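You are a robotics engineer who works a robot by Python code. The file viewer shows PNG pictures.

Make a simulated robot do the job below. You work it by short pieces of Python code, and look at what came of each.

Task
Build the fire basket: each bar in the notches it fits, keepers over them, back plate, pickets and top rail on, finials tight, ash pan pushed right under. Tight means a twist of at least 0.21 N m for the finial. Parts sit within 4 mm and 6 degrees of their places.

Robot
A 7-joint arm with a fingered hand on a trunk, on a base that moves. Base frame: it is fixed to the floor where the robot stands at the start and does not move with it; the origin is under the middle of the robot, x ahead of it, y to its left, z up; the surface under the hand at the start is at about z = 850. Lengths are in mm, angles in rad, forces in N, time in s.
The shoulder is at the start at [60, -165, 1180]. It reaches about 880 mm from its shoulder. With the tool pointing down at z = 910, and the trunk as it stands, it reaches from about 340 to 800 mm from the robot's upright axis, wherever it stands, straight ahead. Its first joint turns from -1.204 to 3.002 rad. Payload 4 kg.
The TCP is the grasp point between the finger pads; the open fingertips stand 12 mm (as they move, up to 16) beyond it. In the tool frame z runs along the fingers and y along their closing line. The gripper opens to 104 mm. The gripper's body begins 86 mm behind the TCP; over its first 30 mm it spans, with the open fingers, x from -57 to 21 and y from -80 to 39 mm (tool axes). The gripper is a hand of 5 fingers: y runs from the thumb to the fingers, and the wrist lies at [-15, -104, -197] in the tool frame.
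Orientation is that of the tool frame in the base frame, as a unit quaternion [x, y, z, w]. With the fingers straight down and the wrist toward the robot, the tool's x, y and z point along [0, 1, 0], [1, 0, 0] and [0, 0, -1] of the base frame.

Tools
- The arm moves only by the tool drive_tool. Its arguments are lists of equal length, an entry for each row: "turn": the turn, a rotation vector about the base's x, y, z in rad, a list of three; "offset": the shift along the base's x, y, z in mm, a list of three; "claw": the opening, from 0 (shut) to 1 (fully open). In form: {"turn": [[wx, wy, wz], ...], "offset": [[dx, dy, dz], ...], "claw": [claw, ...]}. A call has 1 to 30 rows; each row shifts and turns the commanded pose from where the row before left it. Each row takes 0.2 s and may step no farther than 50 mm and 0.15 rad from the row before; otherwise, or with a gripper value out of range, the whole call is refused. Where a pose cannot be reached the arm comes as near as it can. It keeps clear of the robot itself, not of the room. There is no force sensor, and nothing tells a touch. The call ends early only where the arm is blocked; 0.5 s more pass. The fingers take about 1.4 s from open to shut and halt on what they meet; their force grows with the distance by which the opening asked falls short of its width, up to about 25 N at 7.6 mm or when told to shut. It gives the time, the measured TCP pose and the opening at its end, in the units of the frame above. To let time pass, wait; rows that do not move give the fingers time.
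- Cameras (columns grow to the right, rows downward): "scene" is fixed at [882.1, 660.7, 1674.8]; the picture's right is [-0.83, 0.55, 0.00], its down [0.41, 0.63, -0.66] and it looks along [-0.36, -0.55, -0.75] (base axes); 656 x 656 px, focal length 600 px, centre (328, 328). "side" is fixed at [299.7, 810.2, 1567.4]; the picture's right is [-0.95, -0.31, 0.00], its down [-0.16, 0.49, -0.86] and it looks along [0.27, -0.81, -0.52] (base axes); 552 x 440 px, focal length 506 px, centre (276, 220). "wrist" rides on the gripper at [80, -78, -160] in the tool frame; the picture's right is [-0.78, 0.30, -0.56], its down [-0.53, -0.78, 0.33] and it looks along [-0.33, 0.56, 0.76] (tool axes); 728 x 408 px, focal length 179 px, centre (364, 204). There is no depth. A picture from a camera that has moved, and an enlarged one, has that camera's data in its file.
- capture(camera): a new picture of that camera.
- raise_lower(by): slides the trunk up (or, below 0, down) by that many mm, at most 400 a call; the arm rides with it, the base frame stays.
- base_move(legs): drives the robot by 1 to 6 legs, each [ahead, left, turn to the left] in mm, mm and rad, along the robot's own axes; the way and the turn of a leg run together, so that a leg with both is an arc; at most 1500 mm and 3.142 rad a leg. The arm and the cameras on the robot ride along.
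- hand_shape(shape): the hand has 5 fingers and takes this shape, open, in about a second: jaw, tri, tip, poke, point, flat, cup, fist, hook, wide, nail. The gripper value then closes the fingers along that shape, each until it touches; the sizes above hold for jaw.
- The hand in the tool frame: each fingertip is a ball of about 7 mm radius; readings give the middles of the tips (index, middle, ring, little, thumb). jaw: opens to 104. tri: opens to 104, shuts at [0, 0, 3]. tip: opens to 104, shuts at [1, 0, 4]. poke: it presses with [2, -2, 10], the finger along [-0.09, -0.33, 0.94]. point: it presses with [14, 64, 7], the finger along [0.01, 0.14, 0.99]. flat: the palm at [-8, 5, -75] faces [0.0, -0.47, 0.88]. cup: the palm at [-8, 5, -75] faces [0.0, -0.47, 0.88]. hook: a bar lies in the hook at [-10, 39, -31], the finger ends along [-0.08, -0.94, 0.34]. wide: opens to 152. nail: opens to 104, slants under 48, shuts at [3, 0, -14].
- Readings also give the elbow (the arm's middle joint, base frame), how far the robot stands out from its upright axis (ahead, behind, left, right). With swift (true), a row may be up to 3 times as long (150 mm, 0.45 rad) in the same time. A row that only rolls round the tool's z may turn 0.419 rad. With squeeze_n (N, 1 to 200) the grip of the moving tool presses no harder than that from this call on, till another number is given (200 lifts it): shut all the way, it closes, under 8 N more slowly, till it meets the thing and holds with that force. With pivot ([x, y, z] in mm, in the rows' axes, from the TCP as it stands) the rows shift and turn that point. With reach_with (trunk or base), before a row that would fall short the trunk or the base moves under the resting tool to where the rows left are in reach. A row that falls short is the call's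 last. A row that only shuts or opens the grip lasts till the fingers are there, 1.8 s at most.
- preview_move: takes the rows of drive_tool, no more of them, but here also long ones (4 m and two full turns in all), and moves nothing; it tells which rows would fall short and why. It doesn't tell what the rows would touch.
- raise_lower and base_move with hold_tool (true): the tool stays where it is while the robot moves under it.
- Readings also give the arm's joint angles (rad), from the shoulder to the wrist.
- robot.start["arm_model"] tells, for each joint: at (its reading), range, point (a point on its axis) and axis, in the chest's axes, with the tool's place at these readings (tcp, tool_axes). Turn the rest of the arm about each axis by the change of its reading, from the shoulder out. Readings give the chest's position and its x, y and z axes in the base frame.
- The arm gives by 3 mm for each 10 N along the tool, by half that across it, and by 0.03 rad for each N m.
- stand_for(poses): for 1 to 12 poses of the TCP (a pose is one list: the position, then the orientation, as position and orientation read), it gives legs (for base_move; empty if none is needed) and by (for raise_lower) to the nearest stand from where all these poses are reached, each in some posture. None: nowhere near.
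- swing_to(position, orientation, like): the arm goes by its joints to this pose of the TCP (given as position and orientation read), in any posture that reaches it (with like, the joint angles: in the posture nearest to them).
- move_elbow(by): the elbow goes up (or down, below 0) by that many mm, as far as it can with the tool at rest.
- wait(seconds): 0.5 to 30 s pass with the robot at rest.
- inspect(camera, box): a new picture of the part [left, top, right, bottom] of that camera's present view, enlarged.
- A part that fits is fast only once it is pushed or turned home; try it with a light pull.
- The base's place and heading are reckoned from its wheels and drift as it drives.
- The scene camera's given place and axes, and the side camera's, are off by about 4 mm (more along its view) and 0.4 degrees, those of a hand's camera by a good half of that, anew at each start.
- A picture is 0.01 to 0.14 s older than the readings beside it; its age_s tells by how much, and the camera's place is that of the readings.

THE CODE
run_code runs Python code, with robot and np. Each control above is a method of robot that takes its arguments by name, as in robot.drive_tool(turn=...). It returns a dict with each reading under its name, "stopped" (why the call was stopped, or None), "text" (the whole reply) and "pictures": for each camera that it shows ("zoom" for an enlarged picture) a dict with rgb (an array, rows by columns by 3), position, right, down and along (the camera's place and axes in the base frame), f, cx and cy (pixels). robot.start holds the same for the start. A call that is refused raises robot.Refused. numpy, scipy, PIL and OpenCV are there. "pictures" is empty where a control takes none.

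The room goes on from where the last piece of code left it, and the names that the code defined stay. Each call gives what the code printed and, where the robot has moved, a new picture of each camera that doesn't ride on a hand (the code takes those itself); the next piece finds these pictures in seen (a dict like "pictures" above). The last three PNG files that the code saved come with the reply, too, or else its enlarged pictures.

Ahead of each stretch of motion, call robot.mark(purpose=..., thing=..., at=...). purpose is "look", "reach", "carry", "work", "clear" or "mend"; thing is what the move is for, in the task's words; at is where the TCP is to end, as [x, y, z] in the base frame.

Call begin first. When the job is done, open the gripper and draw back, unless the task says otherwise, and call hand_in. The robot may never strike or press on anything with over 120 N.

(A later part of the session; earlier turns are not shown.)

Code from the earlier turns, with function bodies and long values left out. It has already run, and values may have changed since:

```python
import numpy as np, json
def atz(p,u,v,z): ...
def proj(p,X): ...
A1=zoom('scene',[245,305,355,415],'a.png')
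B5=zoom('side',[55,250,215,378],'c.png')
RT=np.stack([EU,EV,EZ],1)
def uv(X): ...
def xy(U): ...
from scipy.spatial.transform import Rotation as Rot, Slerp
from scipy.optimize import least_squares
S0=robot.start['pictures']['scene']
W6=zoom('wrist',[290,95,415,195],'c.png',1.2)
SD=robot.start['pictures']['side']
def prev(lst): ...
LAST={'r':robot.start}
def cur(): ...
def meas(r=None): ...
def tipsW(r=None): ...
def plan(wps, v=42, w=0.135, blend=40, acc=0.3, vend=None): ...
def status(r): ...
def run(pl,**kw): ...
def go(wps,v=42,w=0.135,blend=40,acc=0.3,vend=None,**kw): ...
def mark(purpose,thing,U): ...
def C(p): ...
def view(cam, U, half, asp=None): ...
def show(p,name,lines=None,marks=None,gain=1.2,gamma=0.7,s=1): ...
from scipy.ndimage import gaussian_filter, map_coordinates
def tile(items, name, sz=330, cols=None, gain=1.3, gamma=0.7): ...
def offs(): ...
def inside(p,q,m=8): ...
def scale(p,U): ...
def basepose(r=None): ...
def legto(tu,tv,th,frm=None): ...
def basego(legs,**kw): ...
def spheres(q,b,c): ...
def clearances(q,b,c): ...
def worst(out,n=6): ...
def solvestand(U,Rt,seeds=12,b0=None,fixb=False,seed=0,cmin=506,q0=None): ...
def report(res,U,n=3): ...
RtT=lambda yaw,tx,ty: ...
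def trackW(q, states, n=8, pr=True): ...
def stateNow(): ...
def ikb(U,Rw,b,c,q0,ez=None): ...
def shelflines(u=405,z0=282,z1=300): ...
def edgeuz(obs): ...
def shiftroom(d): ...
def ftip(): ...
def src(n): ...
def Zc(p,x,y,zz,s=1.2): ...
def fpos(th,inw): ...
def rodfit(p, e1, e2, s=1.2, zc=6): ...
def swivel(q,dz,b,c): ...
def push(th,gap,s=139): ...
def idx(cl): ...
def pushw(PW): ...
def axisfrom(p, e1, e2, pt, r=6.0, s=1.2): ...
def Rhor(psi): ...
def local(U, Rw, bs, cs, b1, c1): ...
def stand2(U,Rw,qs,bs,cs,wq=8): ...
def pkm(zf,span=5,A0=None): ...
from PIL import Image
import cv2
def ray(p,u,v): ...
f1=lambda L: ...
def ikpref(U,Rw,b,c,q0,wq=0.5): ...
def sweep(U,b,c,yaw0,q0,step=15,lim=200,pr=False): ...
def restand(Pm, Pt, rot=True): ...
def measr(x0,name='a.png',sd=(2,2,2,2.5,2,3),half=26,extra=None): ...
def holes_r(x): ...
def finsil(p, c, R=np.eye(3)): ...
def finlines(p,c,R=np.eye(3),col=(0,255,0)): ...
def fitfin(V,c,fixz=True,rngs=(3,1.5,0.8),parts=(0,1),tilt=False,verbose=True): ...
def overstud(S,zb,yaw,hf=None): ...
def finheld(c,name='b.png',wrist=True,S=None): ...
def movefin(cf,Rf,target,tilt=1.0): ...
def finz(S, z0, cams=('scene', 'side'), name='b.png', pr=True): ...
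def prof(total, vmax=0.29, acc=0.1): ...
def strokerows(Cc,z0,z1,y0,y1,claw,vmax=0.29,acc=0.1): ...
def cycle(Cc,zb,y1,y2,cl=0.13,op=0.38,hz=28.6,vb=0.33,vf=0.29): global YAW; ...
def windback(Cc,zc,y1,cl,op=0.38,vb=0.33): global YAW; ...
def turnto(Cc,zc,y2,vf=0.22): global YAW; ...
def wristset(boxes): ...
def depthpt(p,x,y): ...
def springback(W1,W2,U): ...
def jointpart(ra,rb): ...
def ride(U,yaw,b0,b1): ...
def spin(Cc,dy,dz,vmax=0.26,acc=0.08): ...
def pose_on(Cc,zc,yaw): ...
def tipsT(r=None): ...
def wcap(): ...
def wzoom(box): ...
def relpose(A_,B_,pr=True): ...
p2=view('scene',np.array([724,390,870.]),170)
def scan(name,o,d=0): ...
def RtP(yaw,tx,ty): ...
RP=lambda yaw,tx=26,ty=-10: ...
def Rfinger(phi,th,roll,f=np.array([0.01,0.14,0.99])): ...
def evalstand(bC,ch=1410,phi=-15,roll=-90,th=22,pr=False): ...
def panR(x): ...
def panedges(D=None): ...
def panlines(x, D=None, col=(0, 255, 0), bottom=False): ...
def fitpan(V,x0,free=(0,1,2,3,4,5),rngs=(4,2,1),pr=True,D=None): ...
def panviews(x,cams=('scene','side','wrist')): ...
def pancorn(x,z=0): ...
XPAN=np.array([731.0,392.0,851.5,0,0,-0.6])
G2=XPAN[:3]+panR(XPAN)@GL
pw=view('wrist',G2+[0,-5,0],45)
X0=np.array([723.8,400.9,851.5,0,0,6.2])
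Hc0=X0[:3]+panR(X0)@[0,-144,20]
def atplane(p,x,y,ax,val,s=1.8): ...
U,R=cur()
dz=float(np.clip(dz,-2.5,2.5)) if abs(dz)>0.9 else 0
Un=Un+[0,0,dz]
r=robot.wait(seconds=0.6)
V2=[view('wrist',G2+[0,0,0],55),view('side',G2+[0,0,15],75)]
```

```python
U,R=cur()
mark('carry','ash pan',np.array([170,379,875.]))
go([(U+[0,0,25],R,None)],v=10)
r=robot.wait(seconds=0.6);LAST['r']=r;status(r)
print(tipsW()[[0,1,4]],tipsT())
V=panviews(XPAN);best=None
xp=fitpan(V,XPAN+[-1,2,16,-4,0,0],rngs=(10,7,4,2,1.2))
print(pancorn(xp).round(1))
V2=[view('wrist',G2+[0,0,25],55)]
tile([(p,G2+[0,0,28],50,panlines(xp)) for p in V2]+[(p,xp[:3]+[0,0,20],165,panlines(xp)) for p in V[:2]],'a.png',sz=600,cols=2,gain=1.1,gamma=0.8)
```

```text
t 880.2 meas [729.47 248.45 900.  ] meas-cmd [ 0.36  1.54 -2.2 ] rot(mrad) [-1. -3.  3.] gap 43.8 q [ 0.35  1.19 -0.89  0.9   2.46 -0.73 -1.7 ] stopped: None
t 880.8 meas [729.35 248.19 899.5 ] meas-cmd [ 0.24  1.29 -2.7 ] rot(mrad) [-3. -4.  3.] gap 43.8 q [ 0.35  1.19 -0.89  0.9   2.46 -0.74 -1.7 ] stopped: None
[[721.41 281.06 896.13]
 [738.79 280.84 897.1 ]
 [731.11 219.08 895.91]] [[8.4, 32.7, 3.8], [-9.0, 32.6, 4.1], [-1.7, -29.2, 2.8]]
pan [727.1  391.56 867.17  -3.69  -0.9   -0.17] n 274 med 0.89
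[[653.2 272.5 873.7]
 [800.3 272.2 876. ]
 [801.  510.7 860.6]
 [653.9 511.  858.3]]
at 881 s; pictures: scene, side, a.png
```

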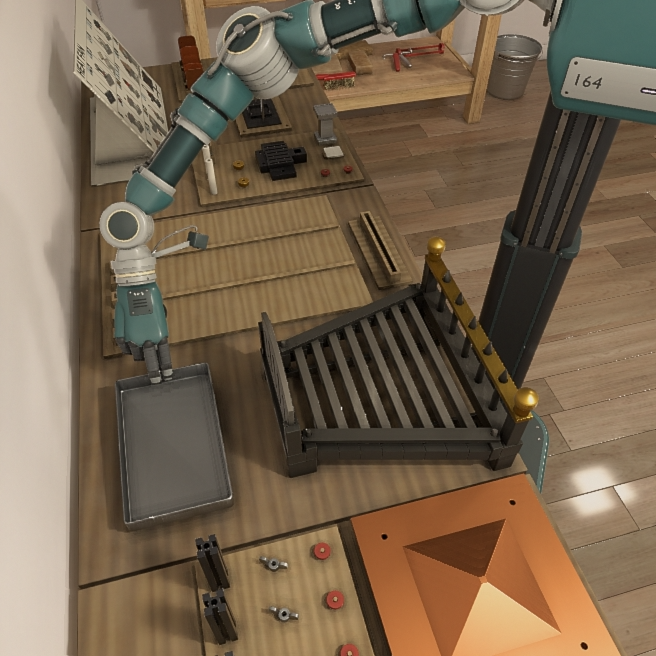

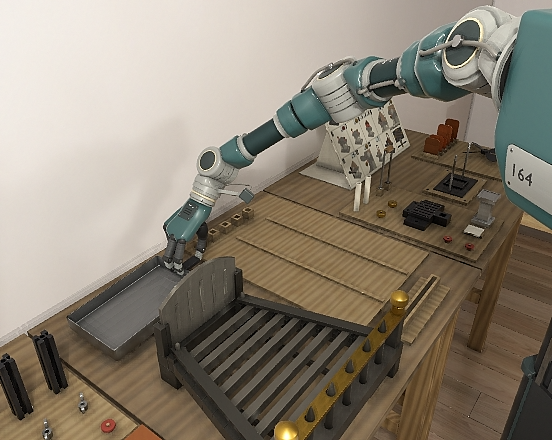

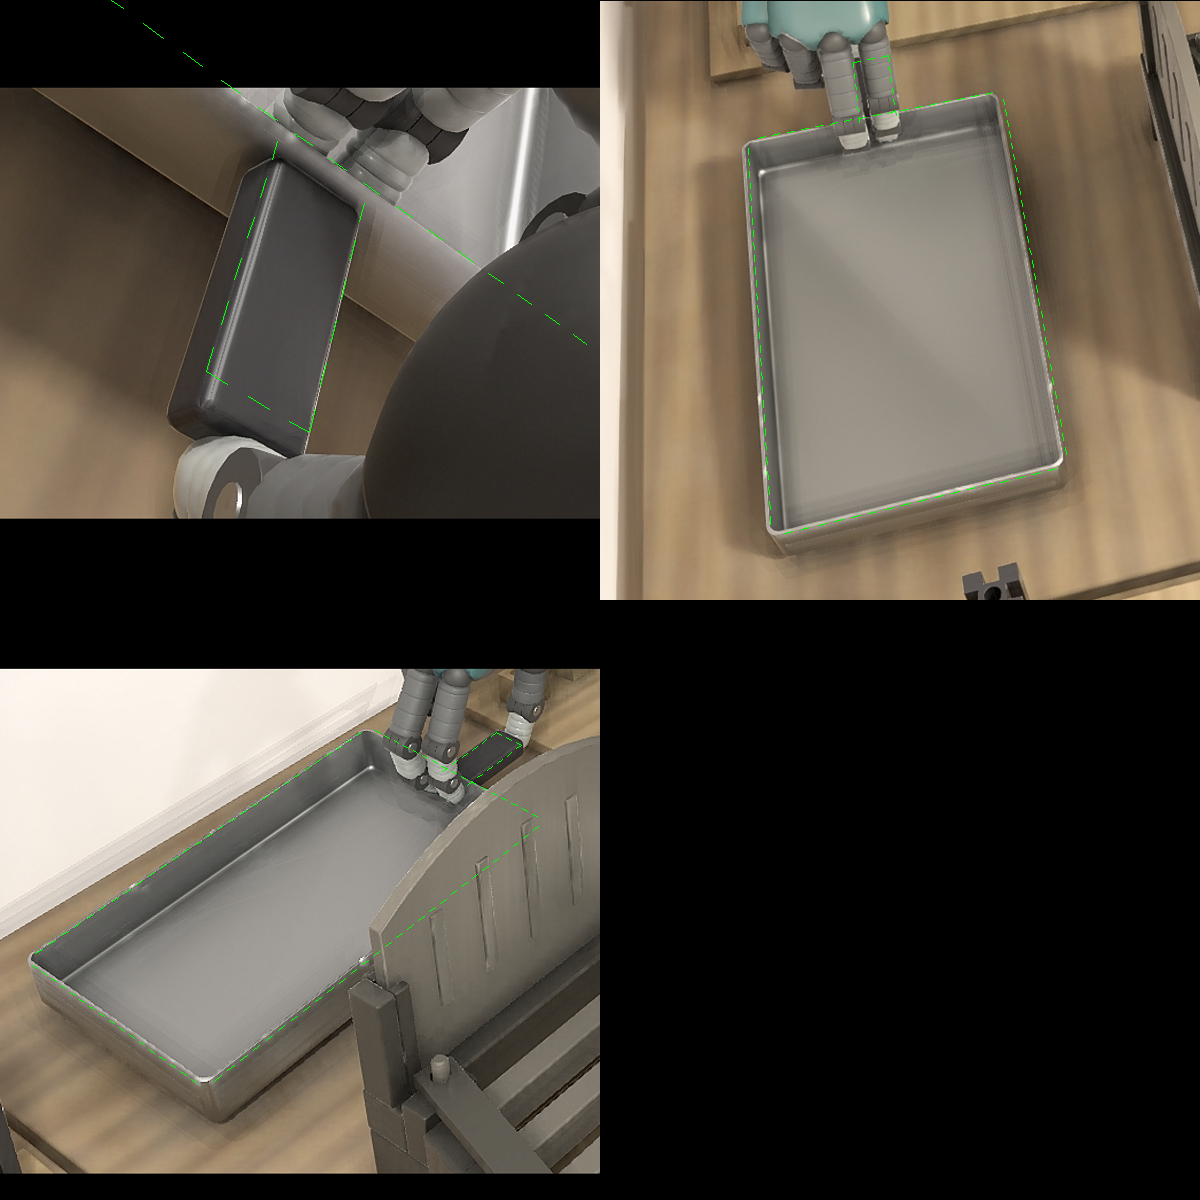

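```python
def rimscore(p,x,gs=None):
    pass
A_=view('side',xp[:3]+[0,100,20],60)
r=robot.wait(seconds=2);LAST['r']=r;status(r);print(tipsT())
B_=view('side',xp[:3]+[0,100,20],60)
V=panviews(XPAN);xp2=fitpan(V,xp,rngs=(3,2,1.2))
gA=cv2.cvtColor(A_['rgb'],cv2.COLOR_RGB2GRAY).astype(np.float32);gB=cv2.cvtColor(B_['rgb'],cv2.COLOR_RGB2GRAY).astype(np.float32)
cq=proj(A_,xy(pancorn(xp,30)[3]));x0,y0=int(cq[0]),int(cq[1]);print(cq,scale(A_,pancorn(xp,30)[3]))
pa=np.array([[cq]],np.float32);pb,st_,_=cv2.calcOpticalFlowPyrLK(gA.astype(np.uint8),gB.astype(np.uint8),pa,None,winSize=(41,41),maxLevel=2);print('corner moved px',pb-pa)
Image.fromarray(np.hstack([A_['rgb'],B_['rgb']])).save('a.png')
```

```text
t 882.8 meas [729.37 247.56 899.6 ] meas-cmd [ 0.26  0.65 -2.6 ] rot(mrad) [-2. -1.  3.] gap 43.9 q [ 0.35  1.19 -0.89  0.9   2.46 -0.74 -1.7 ] stopped: None
[[8.4, 32.7, 3.8], [-10.3, 33.6, 3.6], [0.4, -28.9, 2.9]]
pan [729.43 390.9  866.56  -3.4   -1.67  -0.44] n 207 med 0.91
[366.87 362.1 ] 3.334862942765927
corner moved px [[[-18.51  -7.86]]]
at 883 s; pictures: scene, side, a.png
```

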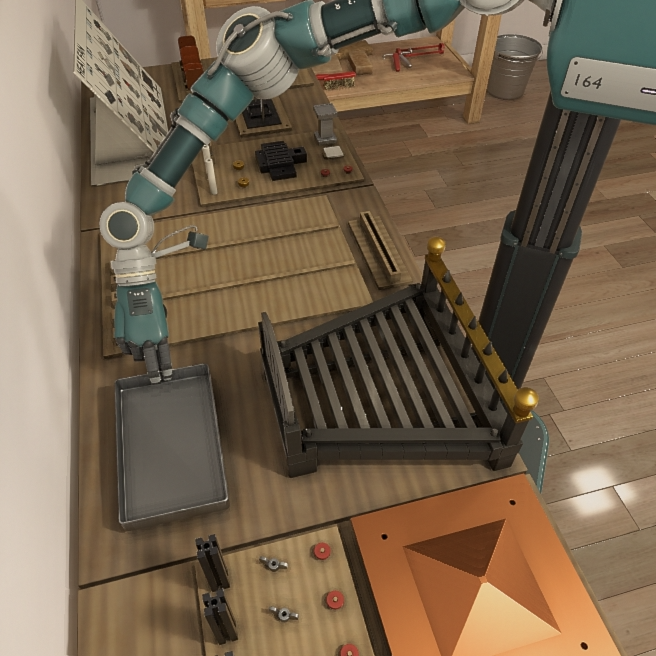

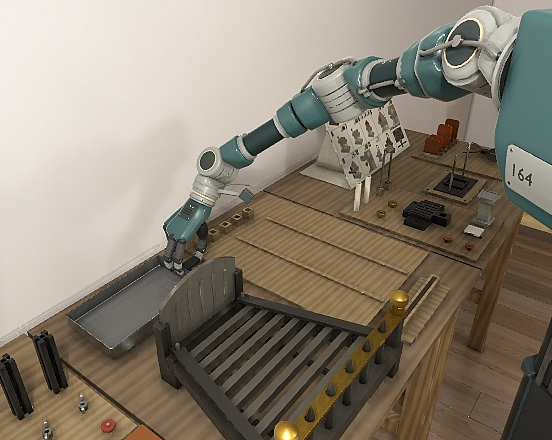

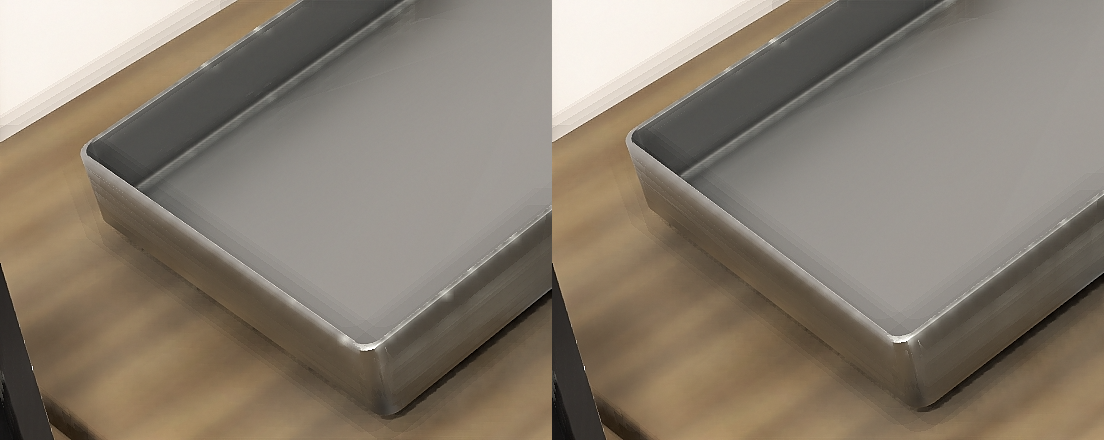

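```python
from scipy.ndimage import gaussian_filter,gaussian_filter1d
RD=np.array([146.,238.,30.])   # rim centre line
def lum(p):
    if 'lum' not in p: p['lum']=gaussian_filter(np.log(p['rgb'].astype(float).mean(2)+20),0.7)
    return p['lum']
def ridge(p,q,n,rpx,s,hl):
    o=np.arange(-rpx-3*s,rpx+3*s+.01,0.25);t=np.array([-n[1],n[0]]);tt=np.linspace(-hl,hl,9)
    Q=q+o[:,None,None]*n+tt[None,:,None]*t;a=map_coordinates(lum(p),[Q[...,1]-.5,Q[...,0]-.5],order=1,mode='nearest').mean(1)
    a=gaussian_filter1d(a,max(1,0.35*s/0.25));k=max(3,int(round(1.7*s/0.25)))
    e=np.minimum(a-np.roll(a,k),a-np.roll(a,-k));e=e+0.25*(2*a-np.roll(a,k)-np.roll(a,-k))*(e>0);m=np.abs(o)<=rpx;e=np.where(m,e,-9);i=e.argmax()
    if e[i]<0.015 or not(m[i-1] and m[i+1]): return None
    return q+o[i]*n,e[i]
def fitpan(V,x0,free=(0,1,2,3,4,5),rngs=(5,3,1.5),pr=True,dims=False,vis=None):
    x=np.r_[np.array(x0,float)[:6],0,0];free=list(free)+([6,7] if dims else []);Pl=[];xx=x.copy()
    for a,b,n in panedges(RD):
        a=np.array(a,float);b=np.array(b,float);k=int(np.linalg.norm(b-a)/6)
        Pl+=[(a+(b-a)*(i+.5)/k,(b-a)/np.linalg.norm(b-a),np.array(n,float)) for i in range(k)]
    pos=lambda z,R,Pk,n:z[:3]+R@(Pk+n*[z[6]/2,z[7]/2,0])
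    for rm in rngs:
        M=[];R=panR(x)
        for p in V:
            for Pk,t,n in Pl:
                X=pos(x,R,Pk,n)
                if (xy(X)-p['position'])@p['along']<20 or (vis is not None and not vis(p,X)): continue
                q=proj(p,xy(X))
                if not inside(p,q): continue
                tq=proj(p,xy(X+R@t))-q;tq/=np.linalg.norm(tq);nn=np.array([-tq[1],tq[0]]);s=scale(p,X)
                e=ridge(p,q,nn,rm*s+.5,s,2.5*s)
                if e: M.append((p,Pk,n,e[0],nn,s,min(1,e[1]/0.08)))
        def f(y):
            z=x.copy();z[free]=y;R=panR(z)
            return np.r_[[(proj(p,xy(pos(z,R,Pk,n)))-q)@nn/s*w/(0.15*rm+0.1) for p,Pk,n,q,nn,s,w in M],(y-xx[free])*0.05]
        s_=least_squares(f,x[free],loss='cauchy');x[free]=s_.x
    if pr: print('pan',x.round(2),'n',len(M),'med %.2f'%np.median(np.abs(s_.fun[:len(M)])))
    return x[:6]
xa=fitpan(V[:2],xp2+[2,0,0,0,0,-1],dims=True,rngs=(6,4,2.5,1.5))
hist=[]
for k in range(3):
    r=robot.wait(seconds=0.5);LAST['r']=r
    V=panviews(XPAN,('scene','side'));xa=fitpan(V,xa,rngs=(7,4,2.5,1.5));print(r['clock'],tipsT())
tile([(p,xa[:3]+[0,0,20],160,panlines(xa,RD)) for p in V[:2]],'a.png',sz=700,cols=2,gain=1.1,gamma=0.8)
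```

```text
pan [732.96 391.48 867.23  -2.65  -0.81  -1.14  -0.2    0.84] n 191 med 0.43
pan [732.85 391.5  867.27  -2.98  -0.66  -1.23   0.     0.  ] n 189 med 0.49
883.3 [[8.4, 32.7, 3.8], [-10.3, 33.6, 3.6], [0.4, -28.9, 2.9]]
pan [731.24 391.39 865.8   -3.51  -1.75  -0.39   0.     0.  ] n 188 med 0.40
883.8 [[8.4, 32.7, 3.8], [-9.4, 32.9, 4.4], [0.4, -28.9, 2.9]]
pan [731.25 391.4  865.79  -3.52  -1.77  -0.4    0.     0.  ] n 183 med 0.39
884.3 [[8.4, 32.7, 3.8], [-9.4, 32.9, 4.4], [0.4, -28.9, 2.9]]
at 884 s; pictures: scene, side, a.png
```

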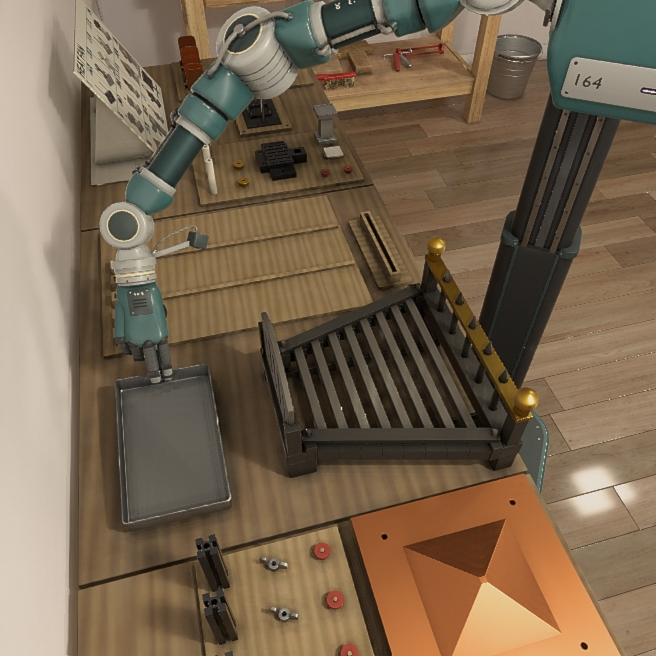

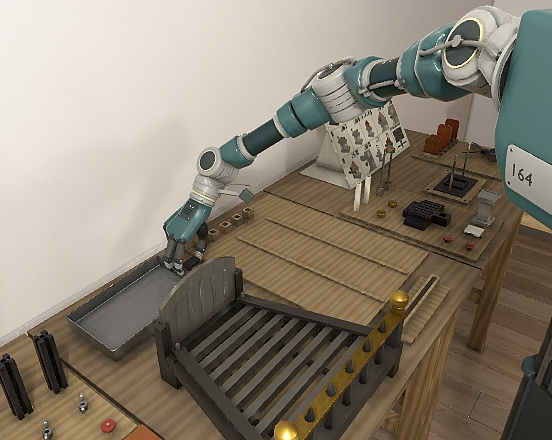

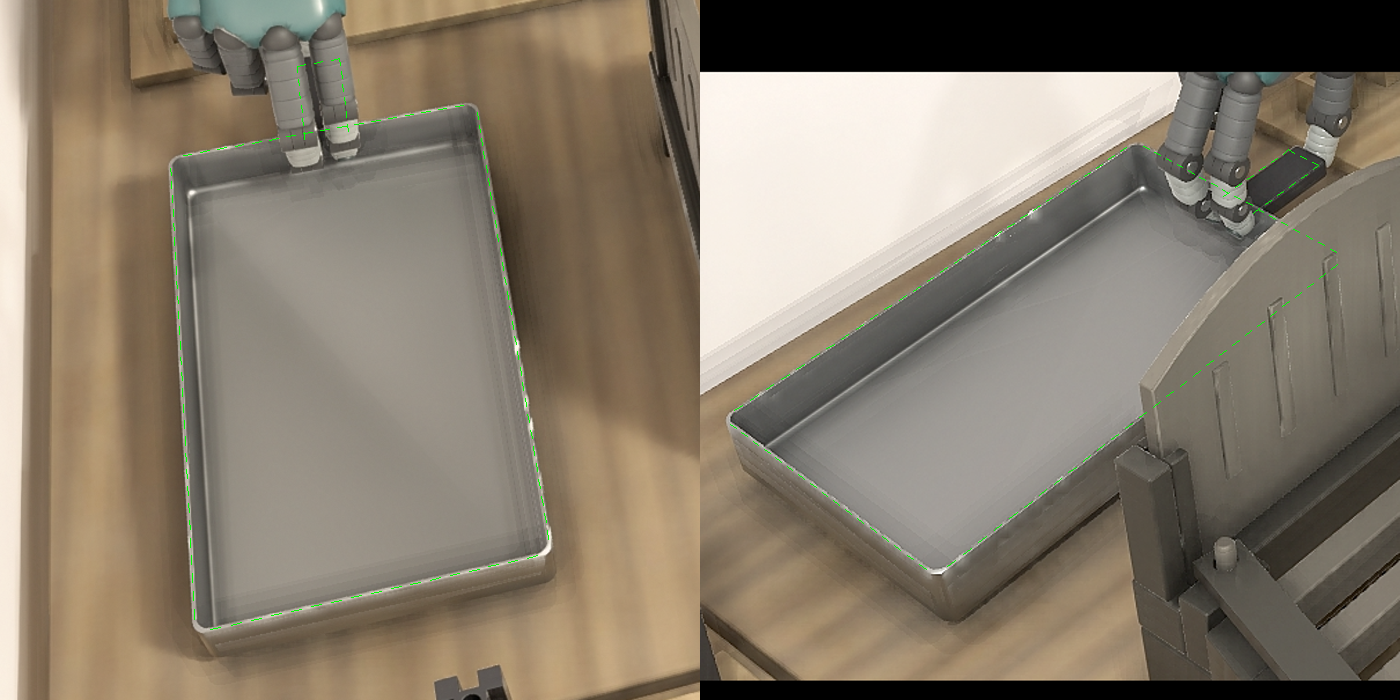

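```python
U,R=meas();Rt=RT.T@R
PH=(Rt.T@(xa[:3]-U),Rt.T@panR(xa));print(PH)
def pan2tool(c,yaw,pitch=0,roll=0,ph=None):
    ph=PH if ph is None else ph
    Rt=panR([0,0,0,pitch,roll,yaw])@ph[1].T;return np.array(c,float)-Rt@ph[0],RT@Rt
def panof(U,R,ph=None):
    ph=PH if ph is None else ph;Rt=RT.T@R;e=Rot.from_matrix(Rt@ph[1]).as_euler('ZXY',degrees=True);return np.r_[U+Rt@ph[0],e[1],e[2],e[0]]
bB=basepose();bC=np.array([-410,345,12.])
Uc,Rc=pan2tool([160,372,1066],-90)
Ub,yb=ride(Uc,0,bC,bB);Rb_=RT@Rot.from_euler('z',yb,degrees=True).as_matrix()@RT.T@Rc;print(Uc,Ub,yb)
U1_,R1_=pan2tool([722,392,1066],-1.5)
U2_,R2_=pan2tool([108,380.5,1040],-90);U3_,R3_=pan2tool([104,380.5,858],-90);U4_,R4_=pan2tool([312,380.5,852],-90)
q0=np.array(LAST['r']['joint angles'])
st=[stateNow(),(U1_,RT.T@R1_,bB,1410),(Ub,RT.T@Rb_,bB,1410),(Uc,RT.T@Rc,bC,1410)]+[(a,RT.T@b,bC,1410) for a,b in((U2_,R2_),(U3_,R3_),(U4_,R4_))]
Q=trackW(q0,st,n=6)
W_=[(U1_,R1_,None,35),(Ub,Rb_,None)]
pl=plan(W_,v=30,w=0.06,acc=0.12,vend=0.5)
print(len(pl));print(np.array([np.r_[pancorn(panof(p[0],p[1]))[:,0].min(),pancorn(panof(p[0],p[1]))[:,2].min()] for p in pl]).round(0).tolist())
rr=prev([p[:2] for p in pl][:30]);print(legto(*bC))
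```

```text
(array([  1.65, 142.71,  38.32]), array([[-1.  ,  0.  , -0.04],
       [ 0.  ,  1.  ,  0.09],
       [ 0.04,  0.09, -0.99]]))
[  14.35  372.1  1090.94] [ 321.98  519.41 1090.94] 42.61321851274972
[ 718.  246. 1091.] q [ 0.33  1.64 -0.85  1.33  2.64 -0.76 -1.48] err 0.0 jm 0.22 |q6| 0.73 elbow [ 478.  -25. 1424.] {'cam-frame': 62, 'hand-slab': 73, 'wrist-wall': 100, 'hand-wall': 111}
[ 322.  519. 1091.] q [-1.12  2.54  0.12  2.45  2.83  1.14 -0.33] err 144.4 jm 0.03 |q6| 0.07 elbow [ 503.  267. 1515.] {'hand-frame': 84, 'base-legL': 113, 'base-legR': 131, 'wrist-frame': 144}
[  14.  372. 1091.] q [-1.12  2.54  0.12  2.45  2.83  1.14 -0.33] err 144.7 jm 0.03 |q6| 1.14 elbow [ -24.   63. 1515.] {'hand-frame': 83, 'base-legL': 145, 'wrist-frame': 147, 'fore-frame': 161}
[ -38.  381. 1065.] q [-1.12  2.54  0.1   2.48  2.83  1.09 -0.32] err 150.9 jm 0.03 |q6| 1.09 elbow [ -24.   63. 1515.] {'hand-frame': 222, 'hand-slab': 294, 'wrist-frame': 356, 'fore-frame': 370}
[-42. 381. 883.] q [-1.12  2.54  0.04  2.34  2.83  0.82 -0.26] err 226.9 jm 0.03 |q6| 0.82 elbow [ -24.   62. 1514.] {'hand-frame': 194, 'hand-slab': 250, 'wrist-frame': 318, 'hand-apron': 331}
[166. 381. 877.] q [-1.12  2.54  0.15  1.96  2.83  0.52 -0.21] err 231.8 jm 0.03 |q6| 0.52 elbow [ -23.   64. 1515.] {'hand-frame': 78, 'hand-slab': 182, 'wrist-frame': 214, 'fore-frame': 228}
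35
[[656.0, 862.0], [656.0, 868.0], [656.0, 877.0], [655.0, 891.0], [654.0, 908.0], [653.0, 929.0], [651.0, 953.0], [650.0, 982.0], [648.0, 1014.0], [645.0, 1045.0], [627.0, 1065.0], [605.0, 1066.0], [582.0, 1066.0], [560.0, 1066.0], [538.0, 1066.0], [516.0, 1066.0], [494.0, 1066.0], [472.0, 1066.0], [451.0, 1066.0], [432.0, 1066.0], [413.0, 1066.0], [396.0, 1066.0], [381.0, 1066.0], [367.0, 1066.0], [353.0, 1066.0], [342.0, 1066.0], [331.0, 1066.0], [322.0, 1066.0], [314.0, 1066.0], [307.0, 1066.0], [302.0, 1066.0], [297.0, 1066.0], [294.0, 1066.0], [292.0, 1066.0], [291.0, 1066.0]]
every row is in reach
fingertips at the last pose, as now bent (base frame): [[519.0, 371.0, 1088.0], [526.0, 356.0, 1089.0], [492.0, 326.0, 1155.0], [495.0, 315.0, 1161.0], [466.0, 338.0, 1084.0]]
[-300.0080711352256, 359.7828981616158, -0.7437409679192838]
at 884 s; pictures: scene, side
```

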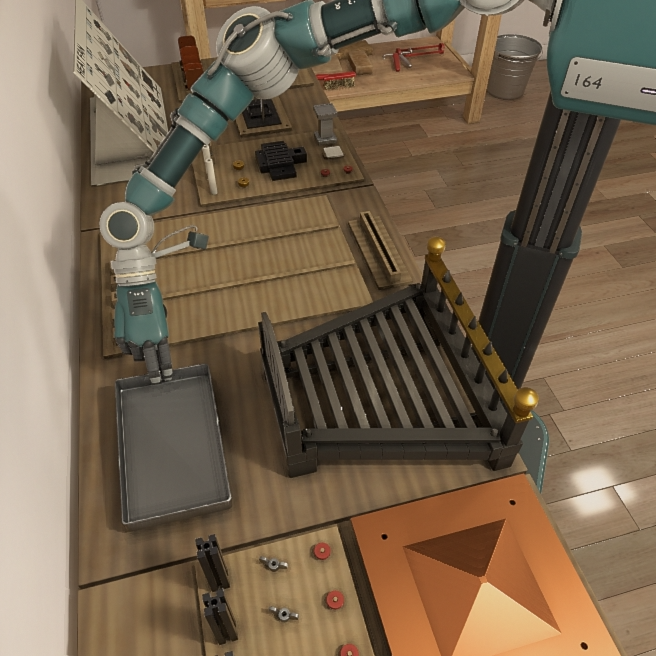

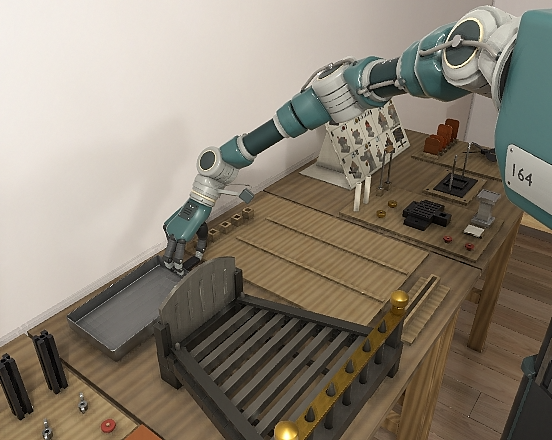

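```python
def ptool(tcp,yaw):
    _,R=pan2tool([0,0,0],yaw-90);return np.array(tcp,float),R
for mid in ([(560,400,1091,92),(420,490,1091,68)],[(560,430,1091,100),(430,500,1091,75)],[(600,420,1091,85),(450,520,1091,62)]):
    print(mid)
    st=[stateNow(),(U1_,RT.T@R1_,bB,1410)]+[(ptool(m[:3],m[3])[0],RT.T@ptool(m[:3],m[3])[1],bB,1410) for m in mid]+[(Ub,RT.T@Rb_,bB,1410)]
    Q=trackW(q0,st,n=8)
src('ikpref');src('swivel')
```

```text
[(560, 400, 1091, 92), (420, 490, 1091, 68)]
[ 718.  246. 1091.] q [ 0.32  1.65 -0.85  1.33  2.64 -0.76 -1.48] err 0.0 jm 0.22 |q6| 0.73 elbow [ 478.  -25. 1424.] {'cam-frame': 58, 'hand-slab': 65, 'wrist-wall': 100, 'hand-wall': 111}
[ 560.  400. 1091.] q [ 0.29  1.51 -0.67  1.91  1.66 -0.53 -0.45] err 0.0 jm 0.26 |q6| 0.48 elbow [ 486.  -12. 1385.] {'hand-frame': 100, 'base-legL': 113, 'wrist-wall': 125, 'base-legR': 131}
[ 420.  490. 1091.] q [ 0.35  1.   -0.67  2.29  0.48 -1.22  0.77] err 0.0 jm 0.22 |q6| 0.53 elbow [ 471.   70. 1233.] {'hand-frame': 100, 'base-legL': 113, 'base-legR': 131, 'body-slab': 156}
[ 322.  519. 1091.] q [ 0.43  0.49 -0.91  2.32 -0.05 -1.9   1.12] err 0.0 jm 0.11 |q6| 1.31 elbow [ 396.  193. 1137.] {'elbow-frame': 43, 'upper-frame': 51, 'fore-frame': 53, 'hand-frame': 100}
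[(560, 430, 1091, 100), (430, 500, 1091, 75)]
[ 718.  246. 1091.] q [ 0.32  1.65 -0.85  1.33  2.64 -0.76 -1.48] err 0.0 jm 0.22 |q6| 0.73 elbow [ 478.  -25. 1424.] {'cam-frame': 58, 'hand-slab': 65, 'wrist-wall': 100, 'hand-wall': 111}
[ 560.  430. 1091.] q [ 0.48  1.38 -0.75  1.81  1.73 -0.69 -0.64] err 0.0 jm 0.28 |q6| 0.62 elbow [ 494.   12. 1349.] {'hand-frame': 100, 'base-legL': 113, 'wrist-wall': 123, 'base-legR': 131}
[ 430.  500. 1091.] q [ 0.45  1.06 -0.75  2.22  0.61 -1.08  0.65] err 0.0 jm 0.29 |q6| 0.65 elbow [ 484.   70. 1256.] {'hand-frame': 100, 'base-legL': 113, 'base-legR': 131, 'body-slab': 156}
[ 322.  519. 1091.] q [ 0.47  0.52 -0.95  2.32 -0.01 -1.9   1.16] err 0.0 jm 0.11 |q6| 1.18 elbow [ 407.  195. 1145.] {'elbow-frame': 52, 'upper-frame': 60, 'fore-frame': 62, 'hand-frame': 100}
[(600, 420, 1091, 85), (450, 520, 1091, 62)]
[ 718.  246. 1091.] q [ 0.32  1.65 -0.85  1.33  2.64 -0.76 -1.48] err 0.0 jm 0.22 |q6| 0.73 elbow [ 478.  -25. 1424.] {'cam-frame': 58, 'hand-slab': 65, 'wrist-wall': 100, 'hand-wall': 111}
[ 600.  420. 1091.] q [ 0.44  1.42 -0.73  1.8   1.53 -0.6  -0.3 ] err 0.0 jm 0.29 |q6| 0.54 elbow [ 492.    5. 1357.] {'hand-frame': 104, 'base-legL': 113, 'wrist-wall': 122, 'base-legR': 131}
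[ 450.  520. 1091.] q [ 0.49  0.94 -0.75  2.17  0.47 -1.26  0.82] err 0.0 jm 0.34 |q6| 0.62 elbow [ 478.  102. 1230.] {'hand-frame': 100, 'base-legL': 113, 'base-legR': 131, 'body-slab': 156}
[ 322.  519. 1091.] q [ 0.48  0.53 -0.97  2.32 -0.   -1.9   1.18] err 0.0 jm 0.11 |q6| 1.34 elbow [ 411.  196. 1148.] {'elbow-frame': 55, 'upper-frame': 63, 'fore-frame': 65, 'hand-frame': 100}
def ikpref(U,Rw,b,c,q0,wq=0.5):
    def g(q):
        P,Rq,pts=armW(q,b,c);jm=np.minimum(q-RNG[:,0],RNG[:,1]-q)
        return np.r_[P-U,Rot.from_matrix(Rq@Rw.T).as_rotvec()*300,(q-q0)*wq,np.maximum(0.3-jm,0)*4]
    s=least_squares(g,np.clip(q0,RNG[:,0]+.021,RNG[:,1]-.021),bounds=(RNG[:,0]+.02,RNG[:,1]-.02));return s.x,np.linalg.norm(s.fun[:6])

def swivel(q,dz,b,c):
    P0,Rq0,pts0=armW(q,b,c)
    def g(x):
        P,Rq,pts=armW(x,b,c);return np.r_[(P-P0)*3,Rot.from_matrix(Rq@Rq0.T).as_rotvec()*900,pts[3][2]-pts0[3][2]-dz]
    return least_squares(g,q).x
at 884 s; pictures: none, as the robot has not moved
```

```python
def tri2(pa,qa,pb,qb):
    s=least_squares(lambda X:np.r_[proj(pa,xy(X))-qa,proj(pb,xy(X))-qb],[700,600,950.]);return s.x.round(0),s.fun.round(1)
cs,cd=C(S0),C(SD)
print(tri2(cs,[206,543],cd,[45,336]),tri2(cs,[216,598],cd,[3,358]))
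Um,Rm=ptool([600,425,1091],86);Ub,Rb_=ptool([455,515,1091],62)
Uc,yc=ride(Ub,62,bB,bC);Rc=ptool(Uc,yc)[1];print(Uc,yc)
st=[stateNow(),(U1_,RT.T@R1_,bB,1410),(Um,RT.T@Rm,bB,1410),(Ub,RT.T@Rb_,bB,1410),(Uc,RT.T@Rc,bC,1410)]+[(a,RT.T@b,bC,1410) for a,b in((U2_,R2_),(U3_,R3_),(U4_,R4_))]
Q=trackW(q0,st,n=8)
W_=[(U1_,R1_,None,35),(Um,Rm,None,70),(Ub,Rb_,None)]
pl=plan(W_,v=32,w=0.06,acc=0.13,vend=0.6)
print(len(pl));print(np.array([np.r_[pancorn(panof(p[0],p[1]))[:,0].min(),pancorn(panof(p[0],p[1]))[:,2].min()] for p in pl]).round(0).tolist())
rr=prev([p[:2] for p in pl][:30])
```

```text
(array([691., 603., 976.]), array([ 0.,  0.,  0., -0.])) (array([687., 672., 987.]), array([ 0.1,  0.4,  0.3, -0.4]))
[ 109.26  278.79 1091.  ] 19.386781487250282
[ 718.  246. 1091.] q [ 0.32  1.65 -0.85  1.33  2.64 -0.76 -1.48] err 0.0 jm 0.22 |q6| 0.73 elbow [ 478.  -25. 1424.] {'cam-frame': 58, 'hand-slab': 65, 'wrist-wall': 100, 'hand-wall': 111}
[ 600.  425. 1091.] q [ 0.47  1.4  -0.74  1.78  1.54 -0.62 -0.33] err 0.0 jm 0.29 |q6| 0.55 elbow [ 493.    9. 1353.] {'hand-frame': 104, 'base-legL': 113, 'wrist-wall': 122, 'base-legR': 131}
[ 455.  515. 1091.] q [ 0.49  0.97 -0.75  2.17  0.48 -1.24  0.83] err 0.0 jm 0.34 |q6| 0.63 elbow [ 480.   96. 1236.] {'hand-frame': 100, 'base-legL': 113, 'base-legR': 131, 'body-slab': 156}
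[ 109.  279. 1091.] q [ 0.49  0.97 -0.75  2.17  0.48 -1.24  0.83] err 0.0 jm 0.23 |q6| 1.24 elbow [-156.  -47. 1237.] {'hand-frame': 100, 'base-legL': 136, 'fore-frame': 167, 'wrist-frame': 180}
[ -38.  381. 1065.] q [ 0.37  0.49 -1.08  2.37 -0.18 -1.93  1.23] err 0.0 jm 0.07 |q6| 1.32 elbow [-171.   79. 1127.] {'hand-frame': 153, 'hand-slab': 253, 'wrist-frame': 292, 'fore-frame': 306}
[-42. 381. 883.] q [ 0.21  0.52 -1.21  1.91 -0.37 -1.44  1.49] err 0.0 jm 0.14 |q6| 1.44 elbow [-220.   61. 1114.] {'hand-slab': 223, 'hand-frame': 229, 'hand-apron': 283, 'hand-legL': 296}
[166. 381. 877.] q [ 0.54  0.42 -1.08  1.39 -0.05 -1.1   1.28] err 0.0 jm 0.60 |q6| 1.10 elbow [-125.  113. 1143.] {'hand-frame': 23, 'hand-slab': 34, 'hand-apron': 119, 'wrist-frame': 134}
29
[[656.0, 862.0], [656.0, 869.0], [655.0, 881.0], [655.0, 897.0], [653.0, 917.0], [652.0, 942.0], [650.0, 971.0], [649.0, 1005.0], [646.0, 1040.0], [634.0, 1064.0], [617.0, 1066.0], [599.0, 1066.0], [582.0, 1066.0], [564.0, 1066.0], [546.0, 1066.0], [526.0, 1066.0], [504.0, 1066.0], [487.0, 1066.0], [472.0, 1066.0], [458.0, 1066.0], [446.0, 1066.0], [436.0, 1066.0], [427.0, 1066.0], [420.0, 1066.0], [413.0, 1066.0], [409.0, 1066.0], [405.0, 1066.0], [403.0, 1066.0], [402.0, 1066.0]]
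every row is in reach
fingertips at the last pose, as now bent (base frame): [[622.0, 346.0, 1088.0], [633.0, 334.0, 1089.0], [609.0, 295.0, 1155.0], [616.0, 285.0, 1161.0], [581.0, 299.0, 1084.0]]
at 884 s; pictures: scene, side
```

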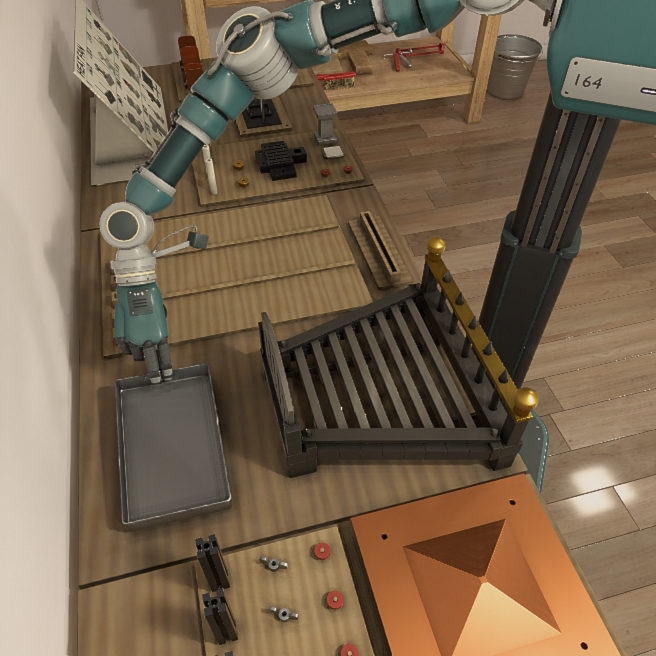

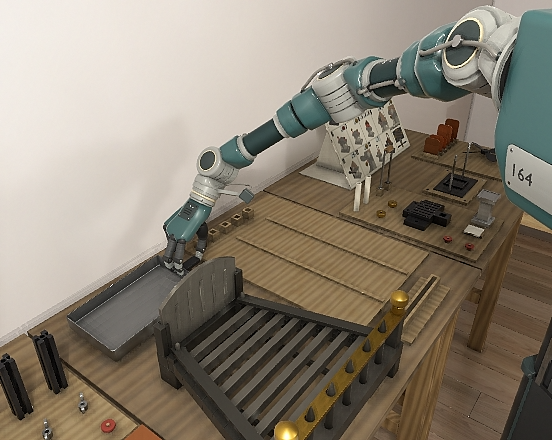

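```python
mark('carry','ash pan',U4_)
r=run(pl)
print(tipsT(),r['elbow'])
U,R=meas();x0=panof(U,R);print(x0)
V=[view('scene',x0[:3],190),view('side',x0[:3],190)]
try: xa=fitpan(V,x0,rngs=(7,4,2.5,1.5))
except Exception as e: print(e);xa=x0
tile([(p,xa[:3]+[0,0,20],175,panlines(xa,RD)) for p in V[:2]],'a.png',sz=600,cols=2,gain=1.1,gamma=0.8)
```

```text
t 890.4 meas [ 454.71  517.17 1089.4 ] meas-cmd [-0.29  2.17 -1.6 ] rot(mrad) [-2. -1.  1.] gap 43.2 q [ 0.51  0.95 -0.77  2.18  0.47 -1.27  0.83] stopped: None
[[9.2, 32.3, 4.4], [-8.0, 31.9, 3.7], [0.1, -29.3, 2.4]] [484.3, -81.1, 1230.4]
[ 523.03  645.78 1064.34   -0.05   -0.1   -27.92]
pan [ 521.93  645.6  1060.47   -1.35   -0.63  -27.18    0.      0.  ] n 176 med 0.20
at 890 s; pictures: scene, side, a.png
```

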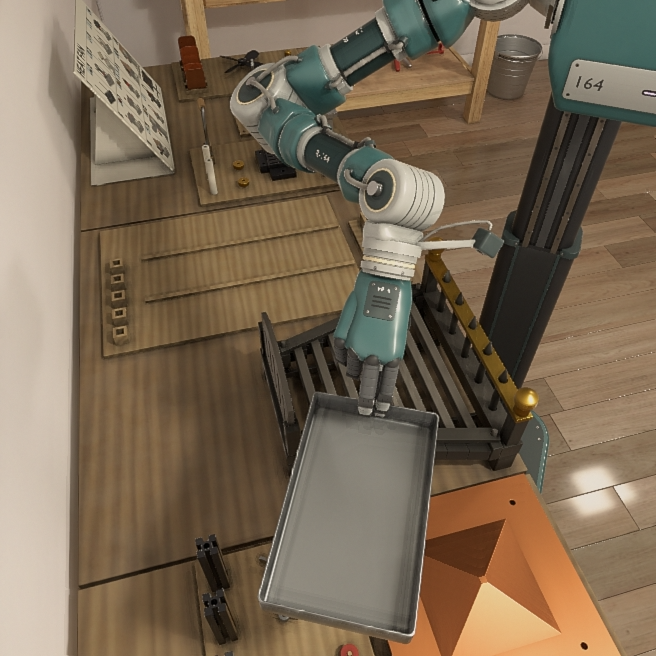

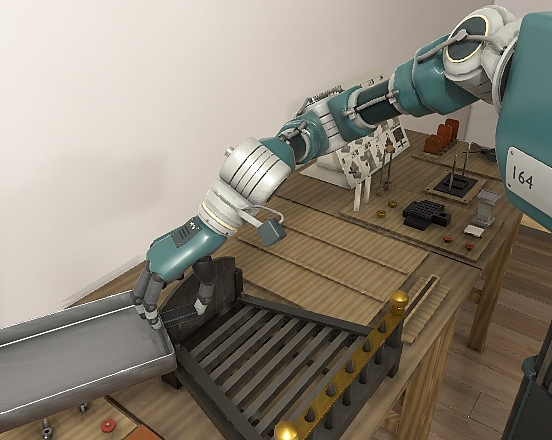

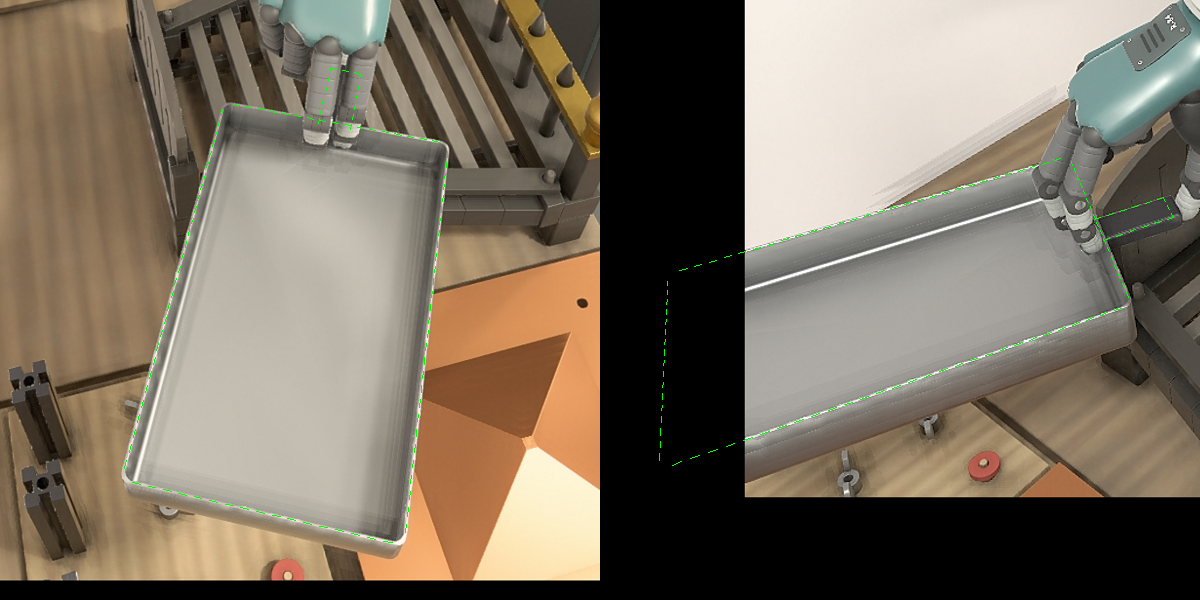

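```python
Tp=(tipsW()[[0,1,4]]-xa[:3])@panR(xa);print(Tp.round(1))
U,R=meas();Rt=RT.T@R
pw=view('wrist',U+[0,0,-3],45);pd=view('side',U+[0,0,-3],55)
tile([(pw,U+[0,0,-3],45,panlines(xa,RD)),(pd,U+[0,0,-3],50,panlines(xa,RD))],'a.png',sz=650,cols=2,gain=1.5,gamma=0.6)
```

```text
[[  -9.4 -112.8   24.6]
 [   7.7 -113.6   25.8]
 [  -1.3 -174.4   19.8]]
at 890 s; pictures: a.png
```

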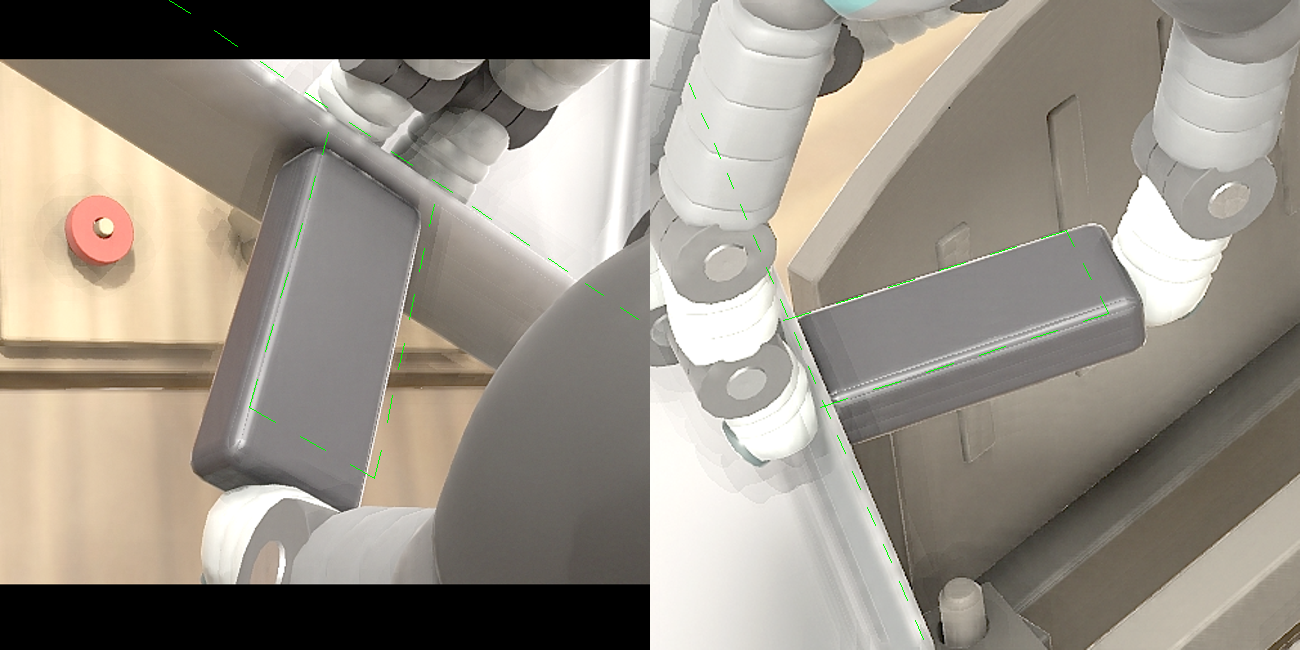

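```python
U,R=meas();Rt=RT.T@R
PH=(Rt.T@(xa[:3]-U),Rt.T@panR(xa))
bC=np.array([-440,345,12.])
Uc0,Rc0=cur();o0=offs()
r=basego([legto(*bC)]);print(tipsT())
U,R=meas();x0=panof(U,R);print(x0)
V=[view('scene',x0[:3],200),view('side',x0[:3],200)];pw=wcap()
tile([(p,x0[:3]+[0,0,20],185,panlines(x0,RD)) for p in V[:2]],'a.png',sz=650,cols=2,gain=1.1,gamma=0.8)
show(pw,'b.png',lines=panlines(x0,RD),s=2,gain=1.2,gamma=0.7)
```

```text
base [-439.21  343.67   11.53] stopped None
t 893.8 meas [  82.21  282.47 1091.3 ] meas-cmd [2.72 9.3  0.3 ] rot(mrad) [0. 2. 9.] gap 43.2 q [ 0.51  0.95 -0.77  2.18  0.47 -1.26  0.83] stopped: None
[[9.2, 32.3, 4.4], [-8.1, 32.5, 3.5], [0.4, -30.8, 3.0]]
[ 218.59  331.48 1062.18   -1.42   -0.48  -69.81]
at 894 s; pictures: scene, side, a.png, b.png
```

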